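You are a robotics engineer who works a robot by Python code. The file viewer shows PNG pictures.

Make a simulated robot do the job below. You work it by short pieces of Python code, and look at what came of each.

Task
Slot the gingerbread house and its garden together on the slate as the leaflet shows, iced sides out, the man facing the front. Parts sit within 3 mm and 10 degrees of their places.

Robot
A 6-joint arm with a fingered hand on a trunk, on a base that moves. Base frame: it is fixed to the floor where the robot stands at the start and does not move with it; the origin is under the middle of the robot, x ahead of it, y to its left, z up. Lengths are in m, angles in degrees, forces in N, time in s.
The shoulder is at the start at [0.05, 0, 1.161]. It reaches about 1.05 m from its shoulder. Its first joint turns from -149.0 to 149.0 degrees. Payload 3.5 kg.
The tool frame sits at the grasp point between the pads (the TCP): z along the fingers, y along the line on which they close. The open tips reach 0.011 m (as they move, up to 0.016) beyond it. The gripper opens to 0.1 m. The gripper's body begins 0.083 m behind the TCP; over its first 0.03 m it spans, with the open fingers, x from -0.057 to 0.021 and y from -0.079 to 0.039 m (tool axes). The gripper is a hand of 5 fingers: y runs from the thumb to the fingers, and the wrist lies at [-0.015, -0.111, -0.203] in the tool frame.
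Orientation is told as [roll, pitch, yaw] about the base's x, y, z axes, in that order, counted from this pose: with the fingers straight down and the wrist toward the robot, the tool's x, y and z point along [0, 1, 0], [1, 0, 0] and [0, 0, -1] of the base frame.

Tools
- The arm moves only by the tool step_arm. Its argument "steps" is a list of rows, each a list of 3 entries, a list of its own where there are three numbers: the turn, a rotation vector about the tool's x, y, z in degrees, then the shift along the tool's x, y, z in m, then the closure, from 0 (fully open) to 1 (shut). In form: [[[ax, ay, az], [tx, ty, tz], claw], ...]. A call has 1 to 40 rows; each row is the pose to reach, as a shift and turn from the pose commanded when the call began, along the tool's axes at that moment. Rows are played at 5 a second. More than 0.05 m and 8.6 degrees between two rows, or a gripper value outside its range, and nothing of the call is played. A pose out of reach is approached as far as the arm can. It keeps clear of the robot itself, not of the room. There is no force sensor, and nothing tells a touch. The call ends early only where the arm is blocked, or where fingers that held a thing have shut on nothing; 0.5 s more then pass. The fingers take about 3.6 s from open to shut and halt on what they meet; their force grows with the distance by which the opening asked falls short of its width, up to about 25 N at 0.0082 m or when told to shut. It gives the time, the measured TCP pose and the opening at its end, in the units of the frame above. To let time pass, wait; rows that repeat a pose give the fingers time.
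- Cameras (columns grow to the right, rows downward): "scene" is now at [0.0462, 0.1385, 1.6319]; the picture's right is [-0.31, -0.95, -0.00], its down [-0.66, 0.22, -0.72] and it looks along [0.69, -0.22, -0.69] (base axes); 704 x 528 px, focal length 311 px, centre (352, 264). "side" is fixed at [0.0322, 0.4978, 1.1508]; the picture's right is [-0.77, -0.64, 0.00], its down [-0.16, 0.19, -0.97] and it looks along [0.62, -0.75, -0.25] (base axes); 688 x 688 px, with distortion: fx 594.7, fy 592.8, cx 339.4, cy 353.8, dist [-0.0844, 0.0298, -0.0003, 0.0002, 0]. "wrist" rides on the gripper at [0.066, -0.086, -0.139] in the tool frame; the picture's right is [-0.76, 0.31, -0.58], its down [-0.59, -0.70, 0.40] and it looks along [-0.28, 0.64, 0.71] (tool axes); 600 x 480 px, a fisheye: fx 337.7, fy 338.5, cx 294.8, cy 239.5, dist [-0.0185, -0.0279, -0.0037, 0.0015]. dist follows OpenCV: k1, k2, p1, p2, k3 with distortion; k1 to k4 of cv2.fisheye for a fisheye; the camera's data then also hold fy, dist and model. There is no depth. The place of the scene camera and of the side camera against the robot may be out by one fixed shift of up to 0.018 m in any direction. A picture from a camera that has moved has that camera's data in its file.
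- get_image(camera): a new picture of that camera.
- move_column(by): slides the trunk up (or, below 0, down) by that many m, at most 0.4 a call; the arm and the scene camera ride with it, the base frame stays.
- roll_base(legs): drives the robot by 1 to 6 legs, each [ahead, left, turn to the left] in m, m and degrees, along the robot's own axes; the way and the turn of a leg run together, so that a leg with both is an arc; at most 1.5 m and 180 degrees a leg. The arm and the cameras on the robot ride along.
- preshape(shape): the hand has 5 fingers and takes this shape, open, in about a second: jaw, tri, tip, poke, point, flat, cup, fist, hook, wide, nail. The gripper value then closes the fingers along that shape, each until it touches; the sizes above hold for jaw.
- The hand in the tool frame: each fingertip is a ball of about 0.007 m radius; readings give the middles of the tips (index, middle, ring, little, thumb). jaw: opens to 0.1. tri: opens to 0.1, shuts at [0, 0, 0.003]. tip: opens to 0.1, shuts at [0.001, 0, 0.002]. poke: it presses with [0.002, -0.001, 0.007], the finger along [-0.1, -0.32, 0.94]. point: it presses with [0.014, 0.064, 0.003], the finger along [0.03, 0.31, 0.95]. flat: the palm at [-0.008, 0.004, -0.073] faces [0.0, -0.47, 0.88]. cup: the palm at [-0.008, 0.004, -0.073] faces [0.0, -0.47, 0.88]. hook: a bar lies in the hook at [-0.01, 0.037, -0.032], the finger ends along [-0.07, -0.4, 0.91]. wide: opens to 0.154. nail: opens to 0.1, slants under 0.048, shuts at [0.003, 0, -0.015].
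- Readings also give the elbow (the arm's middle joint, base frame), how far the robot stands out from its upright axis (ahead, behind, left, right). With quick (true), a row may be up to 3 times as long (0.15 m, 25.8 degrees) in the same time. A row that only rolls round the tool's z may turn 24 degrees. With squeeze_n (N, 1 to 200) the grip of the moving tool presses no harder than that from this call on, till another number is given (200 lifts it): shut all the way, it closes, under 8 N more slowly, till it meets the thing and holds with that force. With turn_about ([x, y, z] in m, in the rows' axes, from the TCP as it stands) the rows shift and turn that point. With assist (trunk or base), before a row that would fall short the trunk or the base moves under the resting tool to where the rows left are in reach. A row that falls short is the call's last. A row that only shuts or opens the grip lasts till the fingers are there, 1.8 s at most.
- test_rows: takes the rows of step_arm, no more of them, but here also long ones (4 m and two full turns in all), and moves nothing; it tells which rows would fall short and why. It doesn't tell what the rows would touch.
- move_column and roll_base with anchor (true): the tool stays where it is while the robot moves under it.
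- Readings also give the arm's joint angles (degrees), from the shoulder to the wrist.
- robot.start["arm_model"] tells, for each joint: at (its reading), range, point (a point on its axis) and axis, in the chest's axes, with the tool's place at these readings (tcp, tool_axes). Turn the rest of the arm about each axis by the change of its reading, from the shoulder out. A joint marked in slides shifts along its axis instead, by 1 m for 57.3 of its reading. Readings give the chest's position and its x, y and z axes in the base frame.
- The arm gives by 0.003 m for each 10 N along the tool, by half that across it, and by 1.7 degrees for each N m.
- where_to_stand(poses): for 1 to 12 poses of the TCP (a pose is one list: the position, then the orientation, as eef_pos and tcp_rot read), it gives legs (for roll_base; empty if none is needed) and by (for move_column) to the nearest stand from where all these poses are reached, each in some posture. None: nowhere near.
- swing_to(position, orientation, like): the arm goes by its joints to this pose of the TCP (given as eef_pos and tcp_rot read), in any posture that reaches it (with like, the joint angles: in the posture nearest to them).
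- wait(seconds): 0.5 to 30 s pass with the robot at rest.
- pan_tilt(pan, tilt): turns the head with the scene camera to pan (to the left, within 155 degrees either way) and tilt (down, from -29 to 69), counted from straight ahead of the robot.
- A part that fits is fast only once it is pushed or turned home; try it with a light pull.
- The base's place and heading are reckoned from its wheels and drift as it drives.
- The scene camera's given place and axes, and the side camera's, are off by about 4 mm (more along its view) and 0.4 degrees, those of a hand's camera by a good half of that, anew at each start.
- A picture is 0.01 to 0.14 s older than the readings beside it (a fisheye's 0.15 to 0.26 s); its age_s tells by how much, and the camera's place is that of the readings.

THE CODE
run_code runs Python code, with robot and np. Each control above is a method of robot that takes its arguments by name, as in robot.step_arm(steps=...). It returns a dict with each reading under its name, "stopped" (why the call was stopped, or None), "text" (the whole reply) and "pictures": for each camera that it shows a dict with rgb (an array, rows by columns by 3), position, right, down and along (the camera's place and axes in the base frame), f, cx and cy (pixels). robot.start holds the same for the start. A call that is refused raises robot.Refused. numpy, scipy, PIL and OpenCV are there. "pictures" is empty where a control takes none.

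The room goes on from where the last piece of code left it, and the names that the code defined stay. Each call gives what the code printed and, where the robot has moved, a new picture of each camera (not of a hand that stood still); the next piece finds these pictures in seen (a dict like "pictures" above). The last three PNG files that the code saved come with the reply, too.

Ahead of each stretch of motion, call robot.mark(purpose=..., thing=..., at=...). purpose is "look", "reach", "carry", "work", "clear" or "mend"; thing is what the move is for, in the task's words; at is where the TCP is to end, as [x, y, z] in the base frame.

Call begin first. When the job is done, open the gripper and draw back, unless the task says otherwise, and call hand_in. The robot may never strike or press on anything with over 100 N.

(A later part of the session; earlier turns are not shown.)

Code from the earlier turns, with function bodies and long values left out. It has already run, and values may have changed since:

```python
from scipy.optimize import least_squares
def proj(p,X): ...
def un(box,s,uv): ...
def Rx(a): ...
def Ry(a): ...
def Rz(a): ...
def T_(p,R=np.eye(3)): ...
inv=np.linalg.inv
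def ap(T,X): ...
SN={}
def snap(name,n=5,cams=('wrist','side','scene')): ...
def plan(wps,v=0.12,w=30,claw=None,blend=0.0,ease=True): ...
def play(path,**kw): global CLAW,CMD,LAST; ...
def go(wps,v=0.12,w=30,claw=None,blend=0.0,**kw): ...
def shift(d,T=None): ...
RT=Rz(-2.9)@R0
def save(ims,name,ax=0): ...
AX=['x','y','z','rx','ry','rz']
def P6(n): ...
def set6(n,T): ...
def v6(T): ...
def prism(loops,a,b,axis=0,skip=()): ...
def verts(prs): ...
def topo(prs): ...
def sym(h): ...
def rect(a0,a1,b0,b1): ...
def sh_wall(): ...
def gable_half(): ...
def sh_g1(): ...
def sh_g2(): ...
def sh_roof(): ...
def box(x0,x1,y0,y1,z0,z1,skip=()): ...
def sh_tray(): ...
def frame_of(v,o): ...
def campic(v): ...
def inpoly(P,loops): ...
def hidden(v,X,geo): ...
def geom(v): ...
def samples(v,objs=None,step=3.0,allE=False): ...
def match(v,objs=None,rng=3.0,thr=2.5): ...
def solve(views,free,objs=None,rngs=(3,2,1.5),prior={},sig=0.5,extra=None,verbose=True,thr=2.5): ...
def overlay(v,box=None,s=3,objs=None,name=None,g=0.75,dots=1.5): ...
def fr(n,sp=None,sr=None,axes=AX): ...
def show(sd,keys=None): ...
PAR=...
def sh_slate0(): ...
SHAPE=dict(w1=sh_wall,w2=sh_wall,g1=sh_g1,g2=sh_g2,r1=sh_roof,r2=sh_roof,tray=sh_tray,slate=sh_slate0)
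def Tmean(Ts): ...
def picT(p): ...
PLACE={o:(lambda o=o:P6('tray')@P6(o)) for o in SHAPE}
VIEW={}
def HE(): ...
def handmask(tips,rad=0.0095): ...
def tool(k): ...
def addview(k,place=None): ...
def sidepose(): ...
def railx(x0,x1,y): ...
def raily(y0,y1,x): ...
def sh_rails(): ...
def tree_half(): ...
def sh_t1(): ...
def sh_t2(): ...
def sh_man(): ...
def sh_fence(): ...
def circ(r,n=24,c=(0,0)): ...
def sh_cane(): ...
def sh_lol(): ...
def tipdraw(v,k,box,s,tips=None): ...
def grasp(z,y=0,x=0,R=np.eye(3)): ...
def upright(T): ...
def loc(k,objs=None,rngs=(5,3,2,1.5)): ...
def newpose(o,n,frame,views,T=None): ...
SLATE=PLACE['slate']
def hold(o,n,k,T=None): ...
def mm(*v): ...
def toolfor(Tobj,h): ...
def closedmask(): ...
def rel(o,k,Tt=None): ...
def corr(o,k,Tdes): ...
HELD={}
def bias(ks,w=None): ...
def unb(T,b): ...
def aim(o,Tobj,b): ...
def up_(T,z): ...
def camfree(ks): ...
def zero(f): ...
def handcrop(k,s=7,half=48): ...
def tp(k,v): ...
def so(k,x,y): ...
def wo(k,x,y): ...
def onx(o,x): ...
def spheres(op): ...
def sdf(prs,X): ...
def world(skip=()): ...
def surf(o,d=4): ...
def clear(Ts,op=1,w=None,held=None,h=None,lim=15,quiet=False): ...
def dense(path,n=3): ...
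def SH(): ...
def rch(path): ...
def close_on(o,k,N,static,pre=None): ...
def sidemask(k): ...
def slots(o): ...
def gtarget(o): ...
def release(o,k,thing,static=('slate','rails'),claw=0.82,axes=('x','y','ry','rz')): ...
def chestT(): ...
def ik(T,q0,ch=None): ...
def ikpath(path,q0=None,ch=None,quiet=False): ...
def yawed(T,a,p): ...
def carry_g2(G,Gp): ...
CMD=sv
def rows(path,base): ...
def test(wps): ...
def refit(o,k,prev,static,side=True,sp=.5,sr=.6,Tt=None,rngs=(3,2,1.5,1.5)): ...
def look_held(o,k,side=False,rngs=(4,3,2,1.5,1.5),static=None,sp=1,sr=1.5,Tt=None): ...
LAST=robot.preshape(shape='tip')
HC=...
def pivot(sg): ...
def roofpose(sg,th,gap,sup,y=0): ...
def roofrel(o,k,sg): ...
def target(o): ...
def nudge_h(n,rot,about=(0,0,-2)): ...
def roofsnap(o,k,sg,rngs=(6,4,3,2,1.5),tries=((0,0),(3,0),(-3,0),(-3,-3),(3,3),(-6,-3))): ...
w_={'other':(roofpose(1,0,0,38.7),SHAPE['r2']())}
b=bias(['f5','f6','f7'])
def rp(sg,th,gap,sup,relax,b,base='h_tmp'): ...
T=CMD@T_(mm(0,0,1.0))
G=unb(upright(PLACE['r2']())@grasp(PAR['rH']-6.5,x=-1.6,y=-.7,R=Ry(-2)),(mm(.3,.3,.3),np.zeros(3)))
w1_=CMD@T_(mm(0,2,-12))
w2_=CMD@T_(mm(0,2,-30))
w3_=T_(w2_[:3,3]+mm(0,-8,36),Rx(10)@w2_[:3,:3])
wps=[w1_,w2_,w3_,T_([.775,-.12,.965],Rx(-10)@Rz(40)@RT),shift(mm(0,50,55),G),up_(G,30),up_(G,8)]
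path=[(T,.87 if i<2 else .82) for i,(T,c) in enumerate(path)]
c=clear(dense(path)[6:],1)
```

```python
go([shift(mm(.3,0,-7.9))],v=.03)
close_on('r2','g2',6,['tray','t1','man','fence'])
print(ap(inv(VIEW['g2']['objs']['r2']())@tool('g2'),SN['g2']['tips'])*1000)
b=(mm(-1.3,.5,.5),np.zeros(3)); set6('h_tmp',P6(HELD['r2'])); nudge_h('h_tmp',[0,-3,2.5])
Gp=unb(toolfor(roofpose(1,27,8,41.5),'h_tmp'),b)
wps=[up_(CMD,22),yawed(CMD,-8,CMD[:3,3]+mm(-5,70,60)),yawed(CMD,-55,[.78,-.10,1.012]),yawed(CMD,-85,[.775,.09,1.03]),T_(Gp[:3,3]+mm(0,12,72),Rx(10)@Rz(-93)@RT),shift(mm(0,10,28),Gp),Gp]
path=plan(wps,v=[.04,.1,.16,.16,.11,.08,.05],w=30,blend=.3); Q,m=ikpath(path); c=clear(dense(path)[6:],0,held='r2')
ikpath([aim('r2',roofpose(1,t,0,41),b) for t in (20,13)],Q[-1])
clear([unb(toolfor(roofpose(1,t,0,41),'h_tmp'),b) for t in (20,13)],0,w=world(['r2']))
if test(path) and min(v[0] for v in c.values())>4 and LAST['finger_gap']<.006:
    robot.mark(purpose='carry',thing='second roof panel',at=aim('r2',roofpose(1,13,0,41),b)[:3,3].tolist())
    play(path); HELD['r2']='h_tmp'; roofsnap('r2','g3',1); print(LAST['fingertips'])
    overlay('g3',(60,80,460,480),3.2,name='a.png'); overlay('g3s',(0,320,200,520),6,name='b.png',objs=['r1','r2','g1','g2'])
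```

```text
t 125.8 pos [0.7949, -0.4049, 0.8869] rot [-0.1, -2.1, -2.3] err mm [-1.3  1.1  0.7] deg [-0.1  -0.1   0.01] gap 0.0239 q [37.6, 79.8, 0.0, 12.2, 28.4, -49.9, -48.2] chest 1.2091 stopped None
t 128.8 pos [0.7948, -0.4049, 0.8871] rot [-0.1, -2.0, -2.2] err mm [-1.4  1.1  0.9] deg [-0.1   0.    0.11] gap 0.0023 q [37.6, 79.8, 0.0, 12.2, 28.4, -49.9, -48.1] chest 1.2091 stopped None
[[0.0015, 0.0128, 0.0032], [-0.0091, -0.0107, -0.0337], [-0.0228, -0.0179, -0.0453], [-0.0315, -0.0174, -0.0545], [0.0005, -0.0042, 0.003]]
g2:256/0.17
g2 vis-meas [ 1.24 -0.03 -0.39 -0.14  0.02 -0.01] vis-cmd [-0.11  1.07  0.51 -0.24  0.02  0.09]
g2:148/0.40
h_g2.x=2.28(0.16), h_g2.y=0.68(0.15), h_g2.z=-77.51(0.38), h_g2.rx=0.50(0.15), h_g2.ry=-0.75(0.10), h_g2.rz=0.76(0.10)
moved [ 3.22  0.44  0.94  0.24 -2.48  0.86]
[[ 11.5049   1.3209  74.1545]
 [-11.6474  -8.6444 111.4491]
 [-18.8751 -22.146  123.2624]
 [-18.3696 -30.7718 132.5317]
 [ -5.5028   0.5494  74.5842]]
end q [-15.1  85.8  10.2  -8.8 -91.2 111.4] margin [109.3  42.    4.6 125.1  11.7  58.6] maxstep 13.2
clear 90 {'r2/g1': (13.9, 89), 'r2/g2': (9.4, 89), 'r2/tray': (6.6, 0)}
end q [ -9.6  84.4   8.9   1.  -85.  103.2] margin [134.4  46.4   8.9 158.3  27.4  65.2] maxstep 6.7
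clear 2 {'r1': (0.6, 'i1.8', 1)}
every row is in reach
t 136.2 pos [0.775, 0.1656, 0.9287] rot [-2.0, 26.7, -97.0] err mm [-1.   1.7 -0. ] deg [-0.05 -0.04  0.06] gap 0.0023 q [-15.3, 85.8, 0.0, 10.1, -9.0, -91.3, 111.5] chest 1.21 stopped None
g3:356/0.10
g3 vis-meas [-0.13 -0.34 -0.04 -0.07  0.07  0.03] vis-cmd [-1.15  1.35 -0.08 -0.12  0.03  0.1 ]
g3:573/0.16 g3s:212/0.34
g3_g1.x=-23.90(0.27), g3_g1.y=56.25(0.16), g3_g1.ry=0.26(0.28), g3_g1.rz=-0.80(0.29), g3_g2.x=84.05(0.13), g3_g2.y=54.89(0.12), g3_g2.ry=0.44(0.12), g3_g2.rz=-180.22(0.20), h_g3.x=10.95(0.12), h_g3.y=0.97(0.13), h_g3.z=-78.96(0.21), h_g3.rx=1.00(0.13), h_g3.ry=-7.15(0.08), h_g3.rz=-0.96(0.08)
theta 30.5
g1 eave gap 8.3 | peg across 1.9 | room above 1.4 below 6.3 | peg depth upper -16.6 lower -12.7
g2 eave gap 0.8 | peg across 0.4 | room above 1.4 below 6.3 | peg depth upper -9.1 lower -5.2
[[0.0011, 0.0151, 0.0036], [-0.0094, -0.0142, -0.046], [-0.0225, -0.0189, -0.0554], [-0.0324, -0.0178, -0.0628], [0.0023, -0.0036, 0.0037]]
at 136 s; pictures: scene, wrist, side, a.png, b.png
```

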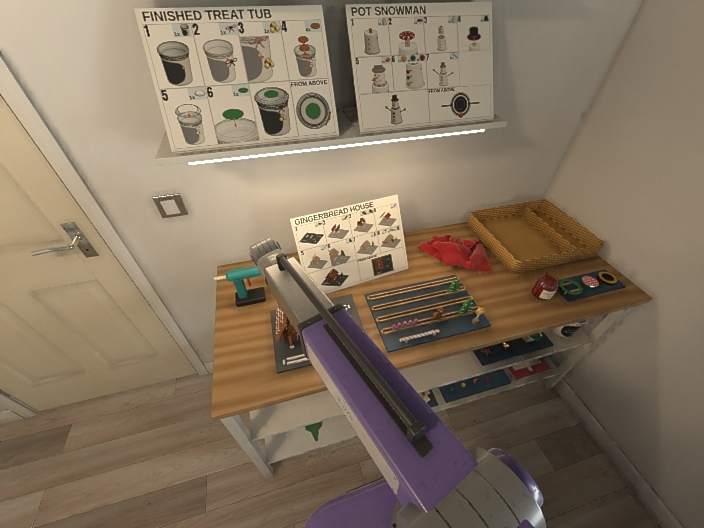

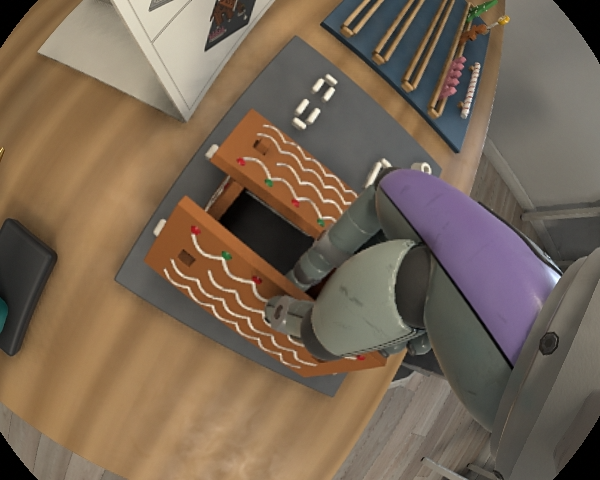

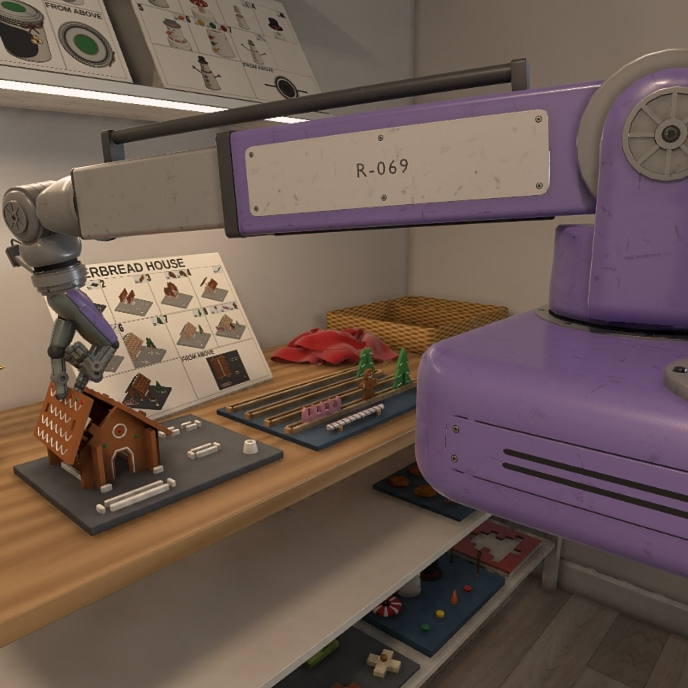

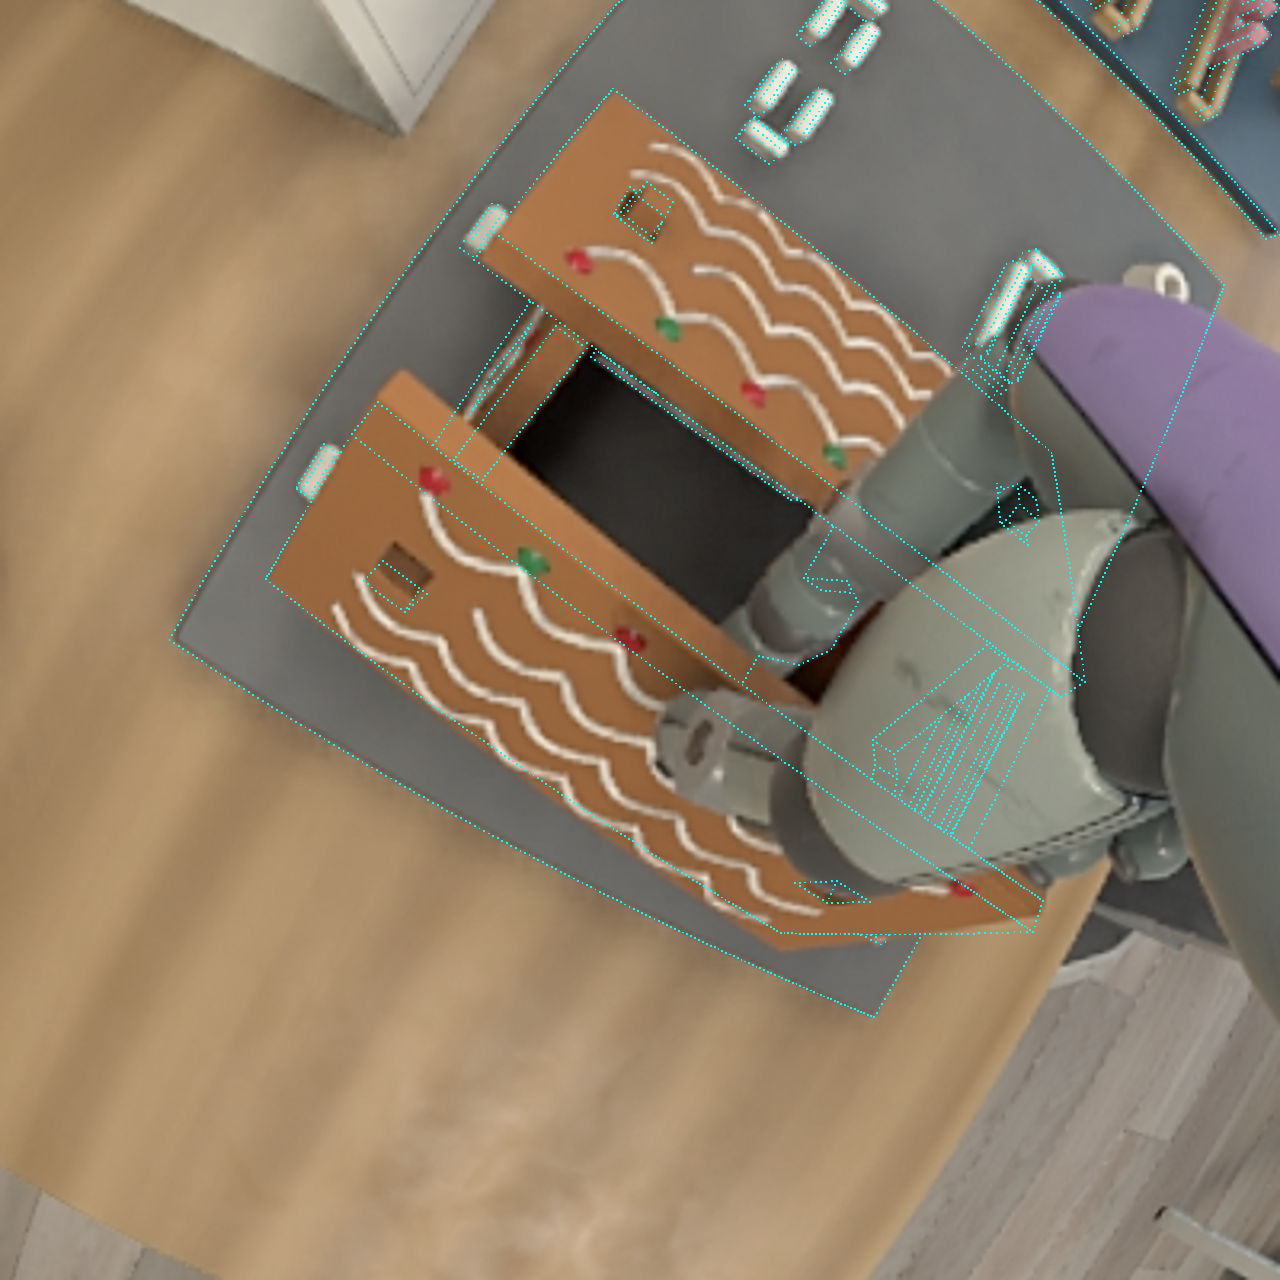

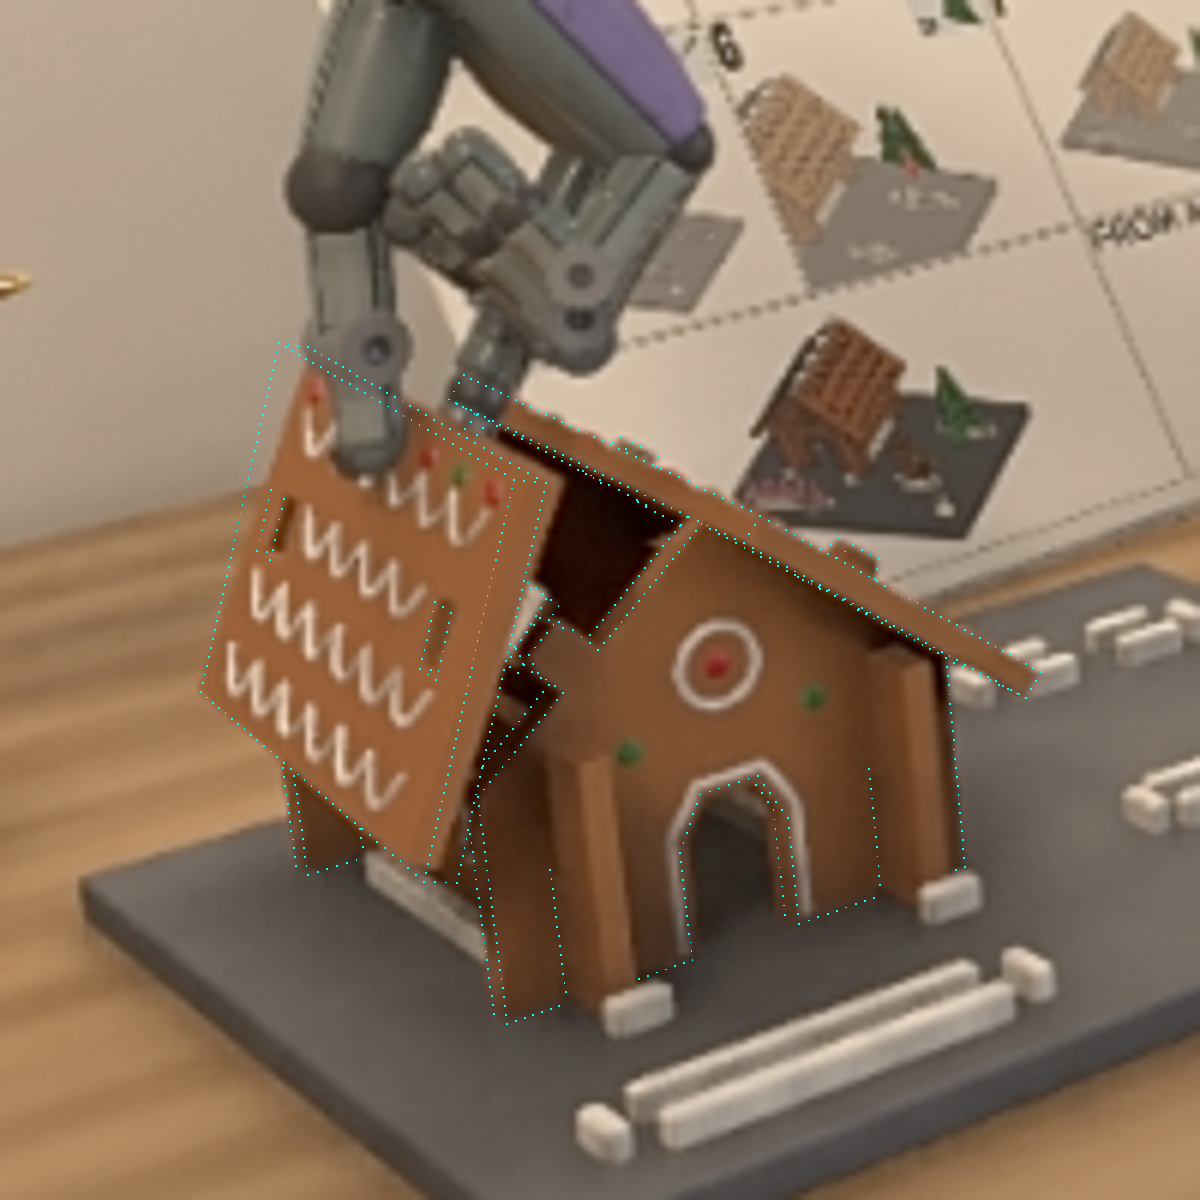

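```python
def corners(o,k,n,obs):
    def f(x):
        set6(n,list(x)); T=VIEW[k]['objs'][o](); return np.concatenate([proj(campic(v),ap(T,mm(*X)))[0]-uv for v,X,uv in obs])
    s=least_squares(f,v6(P6(n))); print(f(s.x).round(1),s.x.round(2))
t2_,L2,H_=PAR['rt']/2,PAR['rL']/2,PAR['rH']; cw=lambda *u:un((60,80),3.2,u); cs=lambda *u:un((0,320),6,u)
corners('r2','g3','h_g3',[('g3',(t2_,L2,H_),cw(402,369)),('g3',(-t2_,L2,0),cw(266,578)),('g3',(-t2_,-L2,0),cw(780,950)),('g3',(-t2_,-L2,H_),cw(1036,912)),('g3s',(-t2_,L2,0),cs(200,688)),('g3s',(t2_,-L2,H_),cs(566,483))])
k='g3'
for g in('g1','g2'): set6('g3_'+g,P6('f8_'+g))
f={**camfree([k]),**fr(k+'_g1',.2,.3,['x','y','ry','rz']),**fr(k+'_g2',.3,.7,['x','y','ry','rz']),**fr('h_g3',1,1),**fr('p_r1',.5,.3)}; VIEW['g3s']['only']+=['r1']
sd=solve([k,k+'s'],f,objs=['r2','r1','g1','g2','slate','rails','tray'],rngs=(3,2,1.5,1.5),prior=zero(f)); show(sd); roofrel('r2',k,1); roofrel('r1',k,-1)
print(ap(inv(VIEW[k]['objs']['r2']())@tool(k),SN[k]['tips'])*1000)
overlay('g3',(100,80,420,420),4,name='a.png'); overlay('g3s',(0,320,200,520),6,name='b.png',objs=['r1','r2','g1','g2'])
```

```text
[ 0.1 -0.3 -0.2  0.5 -0.9 -0.8  1.1  0.3  0.1  0.9 -0.6  0.1] [  8.85   0.98 -79.03   0.61  -1.84  -2.48]
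g3:934/0.16 g3s:291/0.24
d_g3.x=-0.44(0.11), d_g3.y=-0.11(0.06), d_g3.z=0.38(0.13), d_g3.rx=-0.01(0.03), d_g3.ry=-0.04(0.04), d_g3.rz=0.02(0.03), g3_g1.x=-23.98(0.18), g3_g1.y=56.24(0.13), g3_g1.ry=0.37(0.20), g3_g1.rz=-0.83(0.21), g3_g2.x=84.01(0.15), g3_g2.y=54.74(0.15), g3_g2.ry=0.42(0.11), g3_g2.rz=-180.23(0.19), h_g3.x=8.53(0.09), h_g3.y=1.04(0.11), h_g3.z=-78.54(0.16), h_g3.rx=0.75(0.11), h_g3.ry=-1.96(0.06), h_g3.rz=-2.47(0.06), p_r1.x=28.79(0.14), p_r1.y=-12.03(0.17), p_r1.z=47.14(0.20), p_r1.rx=0.10(0.17), p_r1.ry=49.82(0.07), p_r1.rz=89.14(0.11)
theta 25.4
g1 eave gap 11.0 | peg across 2.2 | room above 0.4 below 7.0 | peg depth upper -15.9 lower -12.6
g2 eave gap 0.6 | peg across 0.4 | room above 0.5 below 6.9 | peg depth upper -5.5 lower -2.2
theta 0.2
g1 eave gap 0.1 | peg across -0.6 | room above 3.3 below 3.3 | peg depth upper 11.8 lower 11.9
g2 eave gap 0.1 | peg across -0.0 | room above 3.0 below 3.6 | peg depth upper 11.7 lower 11.8
[[  9.1278   1.3222  74.6626]
 [-17.9746  -9.7689 125.3711]
 [-21.7805 -22.9335 135.0803]
 [-20.0016 -32.6799 142.5519]
 [ -9.599    1.7215  75.1998]]
at 136 s; pictures: a.png, b.png
```

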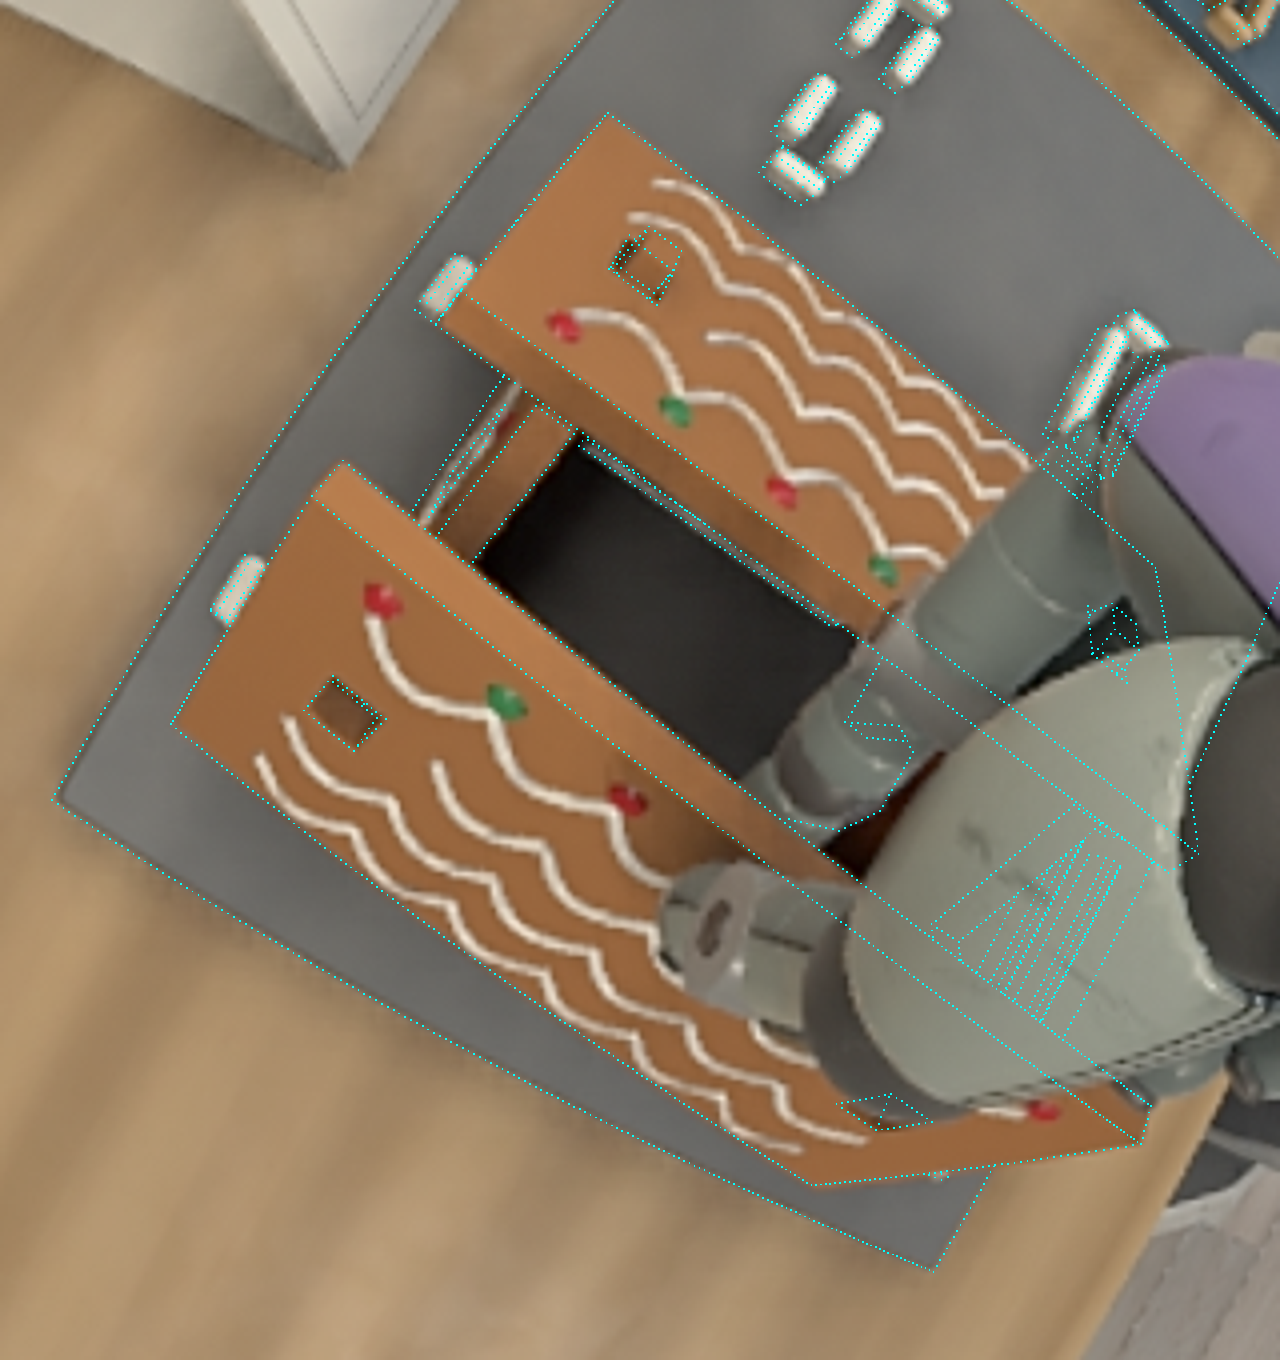

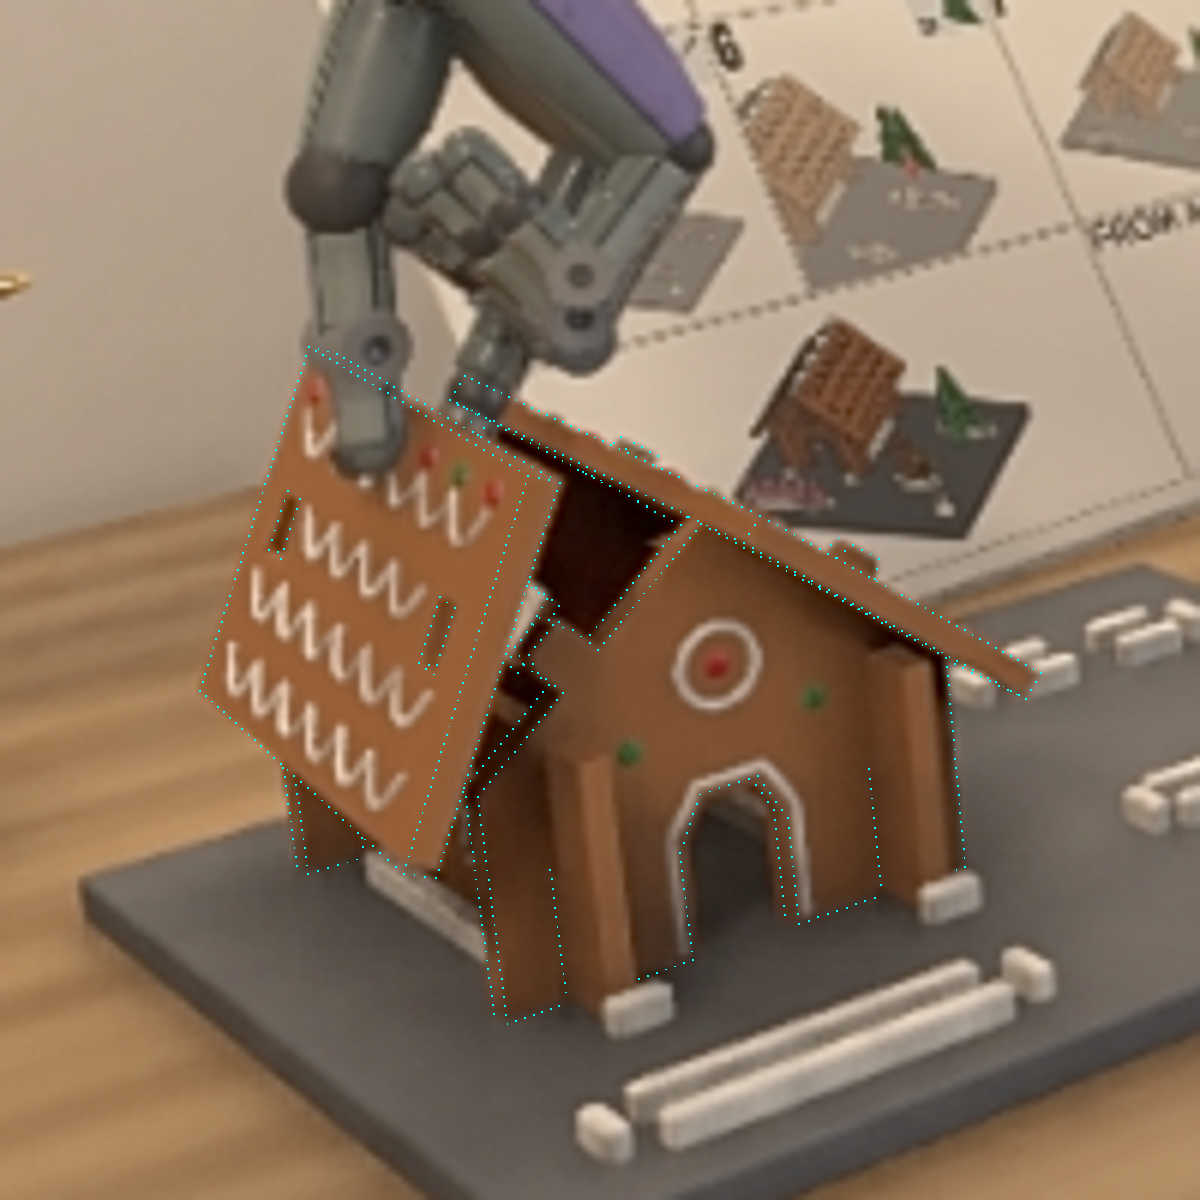

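```python
HC['i']=[(10,27,-78,10),(5,21,-34.5,9.5),(2.5,17,-11,7),(1,15.1,3.4,7)]; HC['t']=[(0,-24,-88,14),(1,-30,-49,12),(1,-16,-16,9.5),(2,-3.6,3.5,7.5)]; HC['m']=[(-9,29,-77,10),(-9,20,-32,9.5),(-9,-14,-46,7.5)]
b=bias(['g3']); print(b); b[0][2]=.0003; b[0][1]=.001
go([aim('r2',roofpose(1,23,2.5,41.3),b)],v=.012,w=6)
th,e=roofsnap('r2','g4',1); print(LAST['fingertips'])
overlay('g4',(100,80,420,420),3.6,name='a.png'); overlay('g4s',(0,340,180,500),6,name='b.png',objs=['r1','r2','g1','g2'])
```

```text
(array([-0.0011,  0.0014, -0.0001]), array([-0.1439,  0.0236,  0.0504]))
t 138.0 pos [0.7738, 0.1586, 0.9292] rot [0.3, 29.1, -90.9] err mm [-1.2  1.1  0.9] deg [-0.08  0.29  0.03] gap 0.0023 q [-14.0, 85.7, 0.0, 9.3, -7.6, -87.4, 105.5] chest 1.21 stopped None
g4:316/0.08
g4 vis-meas [ 1.   -1.67  0.23  0.21  0.07 -0.04] vis-cmd [-0.18 -0.6   1.12  0.14  0.36 -0.01]
g4:565/0.13 g4s:206/0.15
g4_g1.x=-23.89(0.27), g4_g1.y=56.14(0.16), g4_g1.ry=0.30(0.28), g4_g1.rz=-0.41(0.32), g4_g2.x=84.37(0.15), g4_g2.y=54.67(0.13), g4_g2.ry=-0.01(0.13), g4_g2.rz=179.80(0.19), h_g4.x=9.93(0.09), h_g4.y=0.22(0.10), h_g4.z=-79.27(0.16), h_g4.rx=0.15(0.10), h_g4.ry=-2.67(0.06), h_g4.rz=-2.67(0.06)
theta 23.5
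g1 eave gap 1.0 | peg across -0.1 | room above 3.9 below 3.4 | peg depth upper -4.6 lower -1.5
g2 eave gap 0.2 | peg across -0.1 | room above 2.3 below 5.0 | peg depth upper -3.9 lower -0.8
[[0.0011, 0.0151, 0.0036], [-0.0085, -0.0148, -0.046], [-0.0225, -0.0189, -0.0554], [-0.0324, -0.0178, -0.0628], [0.0012, -0.0035, 0.0028]]
at 138 s; pictures: scene, wrist, side, a.png, b.png
```

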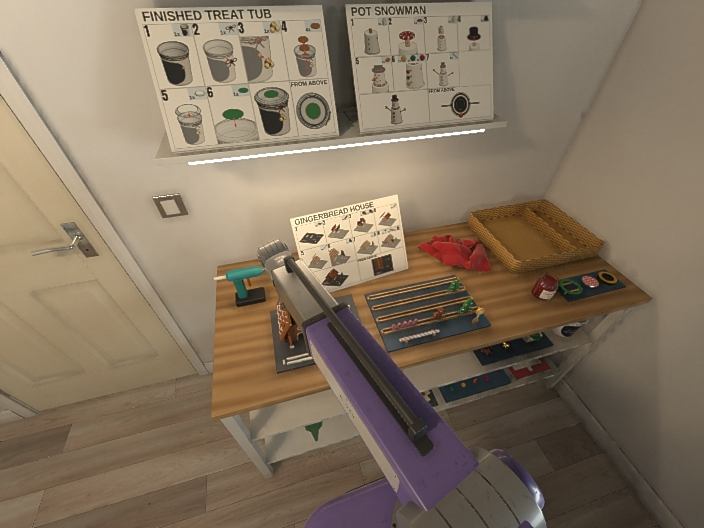

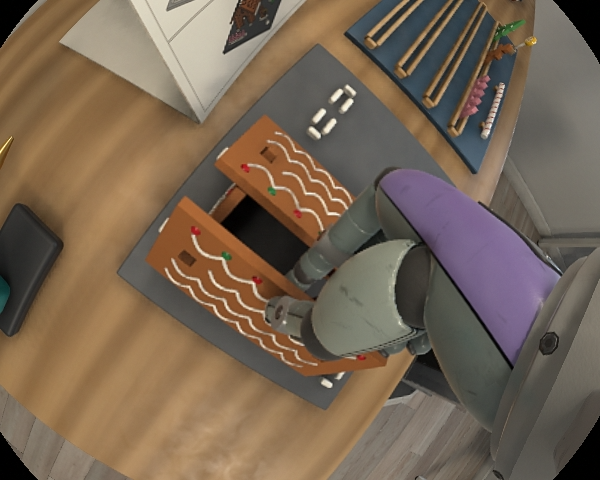

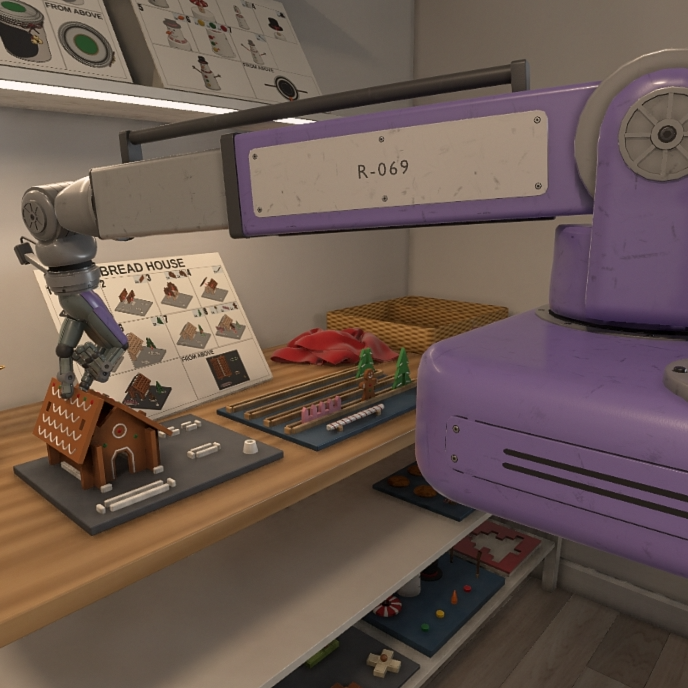

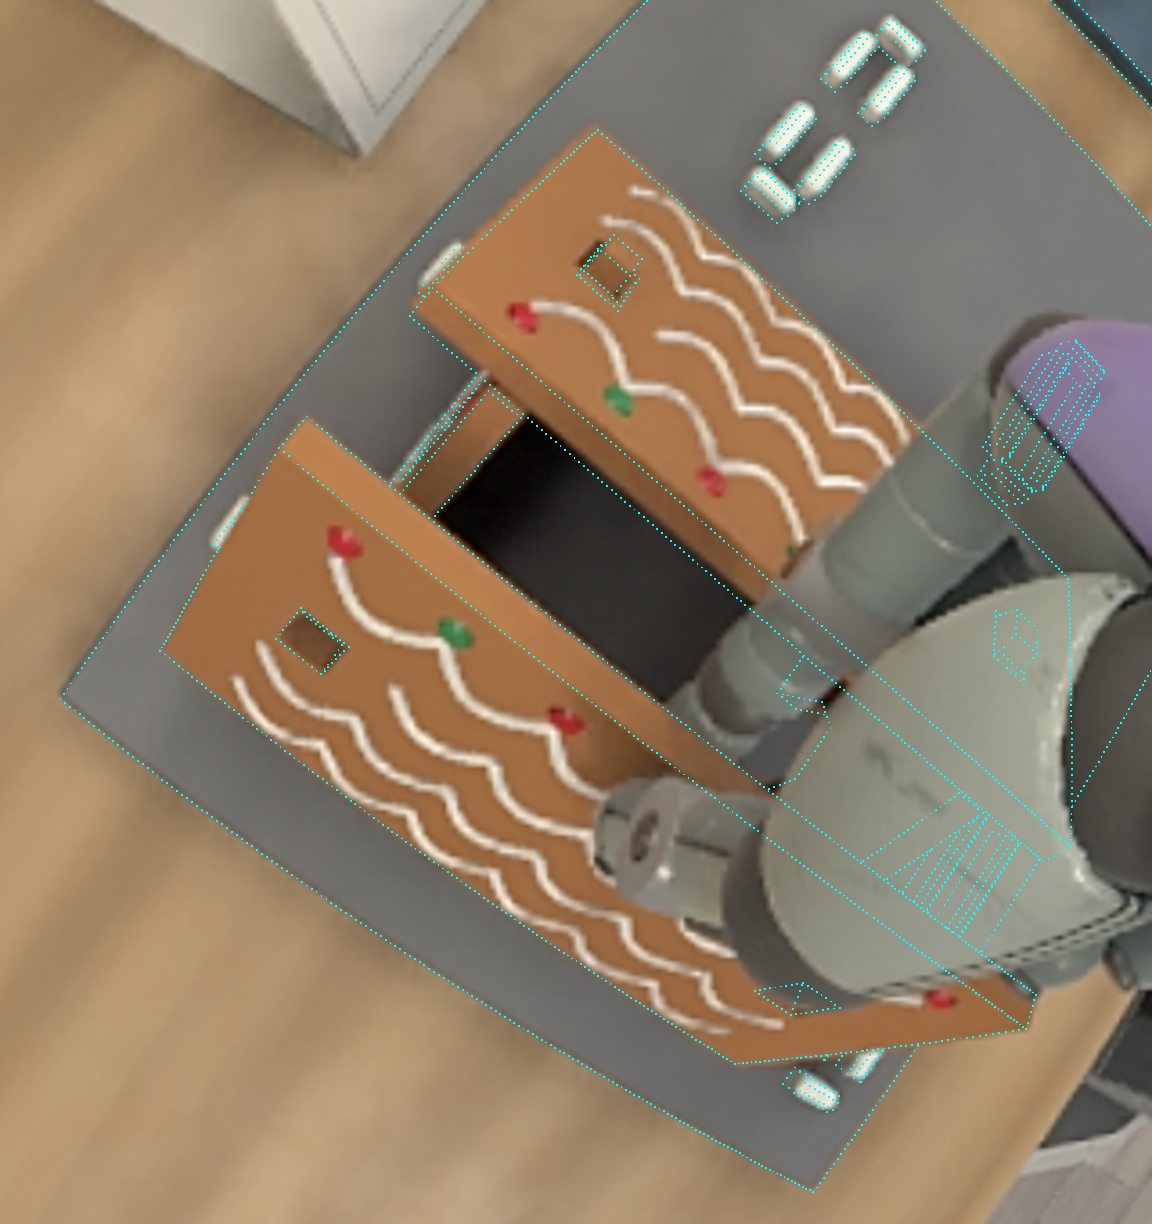

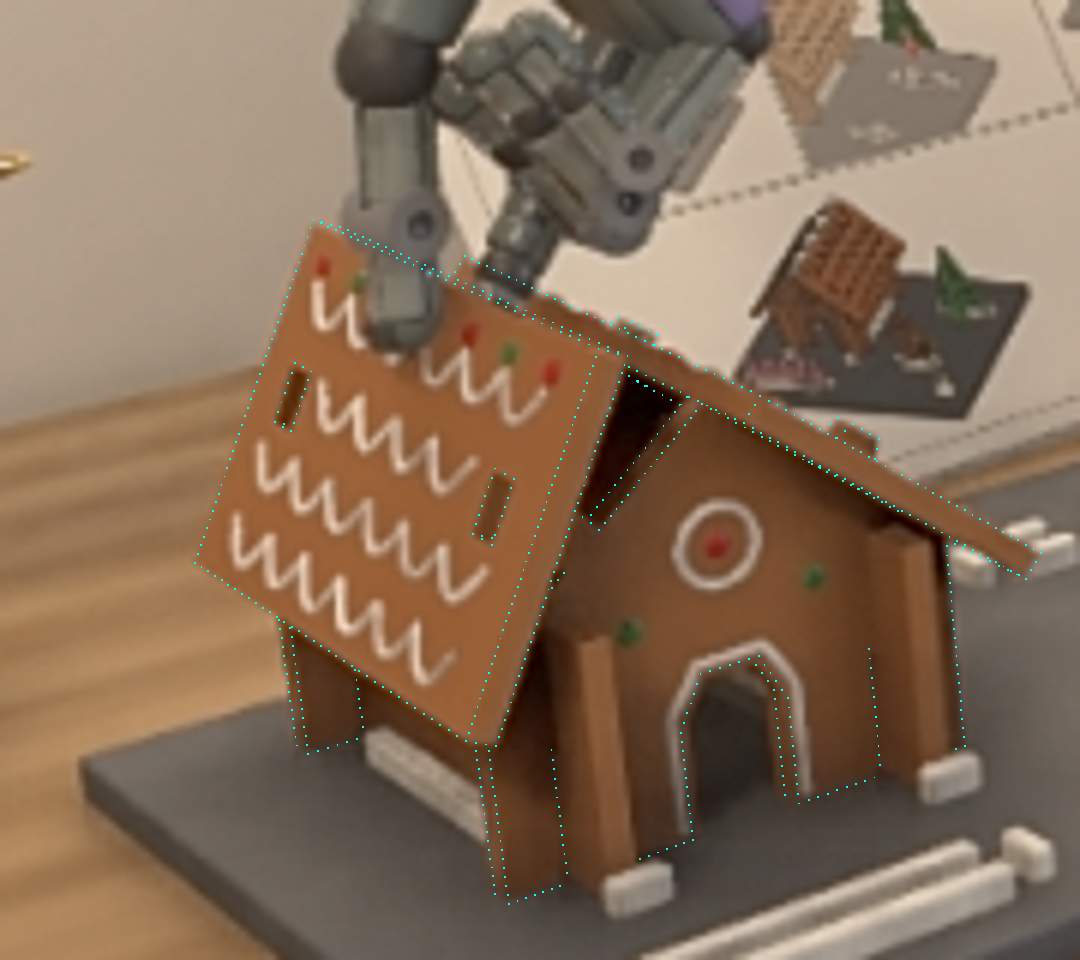

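```python
def roofjoint(k,o='r2',sg=1):
    for g in('g1','g2'): set6(k+'_'+g,P6('g3_'+g))
    f={**camfree([k]),**fr(k+'_g1',.2,.3,['x','y','ry','rz']),**fr(k+'_g2',.2,.4,['x','y','ry','rz']),**fr('h_'+k,1,1)}
    for a in AX[3:]: f['d_'+k+'.'+a]=.2
    sd=solve([k,k+'s'],f,objs=['r2','r1','g1','g2','slate','rails','tray','fence','cane'],rngs=(3,2,1.5,1.5),prior=zero(f)); show(sd,[x for x in sd if not x.startswith('d_')]); print(bias([k])); return roofrel(o,k,sg)
th,e=roofjoint('g4')
if abs(e[:,1]).max()<1.0:
    b=bias(['g3','g4'],[1,2])
    go([aim('r2',roofpose(1,15.5,0.3,41.0),b)],v=.010,w=6)
    roofsnap('r2','g5',1); th,e=roofjoint('g5'); print(LAST['fingertips']); clear(tool('g5'),0,w=world(['r2']))
    overlay('g5',(100,80,420,420),3.6,name='a.png'); overlay('g5s',(10,340,190,500),6,name='b.png',objs=['r1','r2','g1','g2'])
```

```text
g4:972/0.26 g4s:203/0.25
g4_g1.x=-23.94(0.18), g4_g1.y=56.18(0.13), g4_g1.ry=0.33(0.20), g4_g1.rz=-0.70(0.23), g4_g2.x=84.25(0.12), g4_g2.y=54.76(0.11), g4_g2.ry=0.25(0.10), g4_g2.rz=179.58(0.17), h_g4.x=9.79(0.10), h_g4.y=0.15(0.11), h_g4.z=-78.21(0.15), h_g4.rx=0.14(0.10), h_g4.ry=-2.94(0.07), h_g4.rz=-2.44(0.06)
(array([-0.0007,  0.0006, -0.0003]), array([-0.2814,  0.3243, -0.1673]))
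theta 24.1
g1 eave gap 0.9 | peg across 0.6 | room above 3.4 below 3.9 | peg depth upper -5.0 lower -1.8
g2 eave gap 0.3 | peg across -0.0 | room above 2.0 below 5.3 | peg depth upper -4.4 lower -1.2
t 140.2 pos [0.7728, 0.1474, 0.9254] rot [2.2, 37.8, -89.7] err mm [-1.5 -0.3  1.4] deg [ 0.09 -0.15  0.33] gap 0.0026 q [-10.2, 84.9, 0.0, 8.4, 0.5, -83.0, 101.4] chest 1.21 stopped None
g5:340/0.10
g5 vis-meas [ 0.48  0.03 -1.14 -0.22  0.1  -0.03] vis-cmd [-1.07 -0.31  0.28 -0.13 -0.05  0.3 ]
g5:578/0.14 g5s:201/0.17
g5_g1.x=-23.85(0.27), g5_g1.y=56.11(0.17), g5_g1.ry=0.32(0.31), g5_g1.rz=-0.40(0.32), g5_g2.x=84.16(0.13), g5_g2.y=54.84(0.11), g5_g2.ry=0.56(0.12), g5_g2.rz=179.33(0.16), h_g5.x=9.38(0.08), h_g5.y=0.38(0.09), h_g5.z=-78.62(0.14), h_g5.rx=0.26(0.09), h_g5.ry=-2.49(0.06), h_g5.rz=-2.89(0.06)
theta 14.8
g1 eave gap 0.2 | peg across 0.1 | room above 3.2 below 3.7 | peg depth upper 2.1 lower 4.1
g2 eave gap 0.1 | peg across -0.7 | room above 3.4 below 3.4 | peg depth upper 2.1 lower 4.1
g5:1012/0.17 g5s:202/0.22
g5_g1.x=-23.94(0.18), g5_g1.y=56.19(0.13), g5_g1.ry=0.34(0.22), g5_g1.rz=-0.70(0.23), g5_g2.x=84.02(0.12), g5_g2.y=54.87(0.11), g5_g2.ry=0.58(0.10), g5_g2.rz=179.52(0.15), h_g5.x=9.30(0.08), h_g5.y=0.35(0.10), h_g5.z=-78.37(0.13), h_g5.rx=0.25(0.10), h_g5.ry=-2.52(0.06), h_g5.rz=-2.83(0.06)
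(array([-0.0011, -0.0002,  0.0003]), array([-0.1459, -0.0847,  0.2612]))
theta 15.0
g1 eave gap 0.2 | peg across 0.3 | room above 3.0 below 3.8 | peg depth upper 2.0 lower 4.0
g2 eave gap 0.2 | peg across -0.9 | room above 3.3 below 3.5 | peg depth upper 1.9 lower 3.9
[[0.0011, 0.0151, 0.0036], [-0.0085, -0.0148, -0.046], [-0.0225, -0.0189, -0.0554], [-0.0324, -0.0178, -0.0628], [0.0012, -0.0035, 0.0028]]
clear 1 {'r1': (4.9, 'i1.8', 0)}
at 140 s; pictures: scene, wrist, side, a.png, b.png
```

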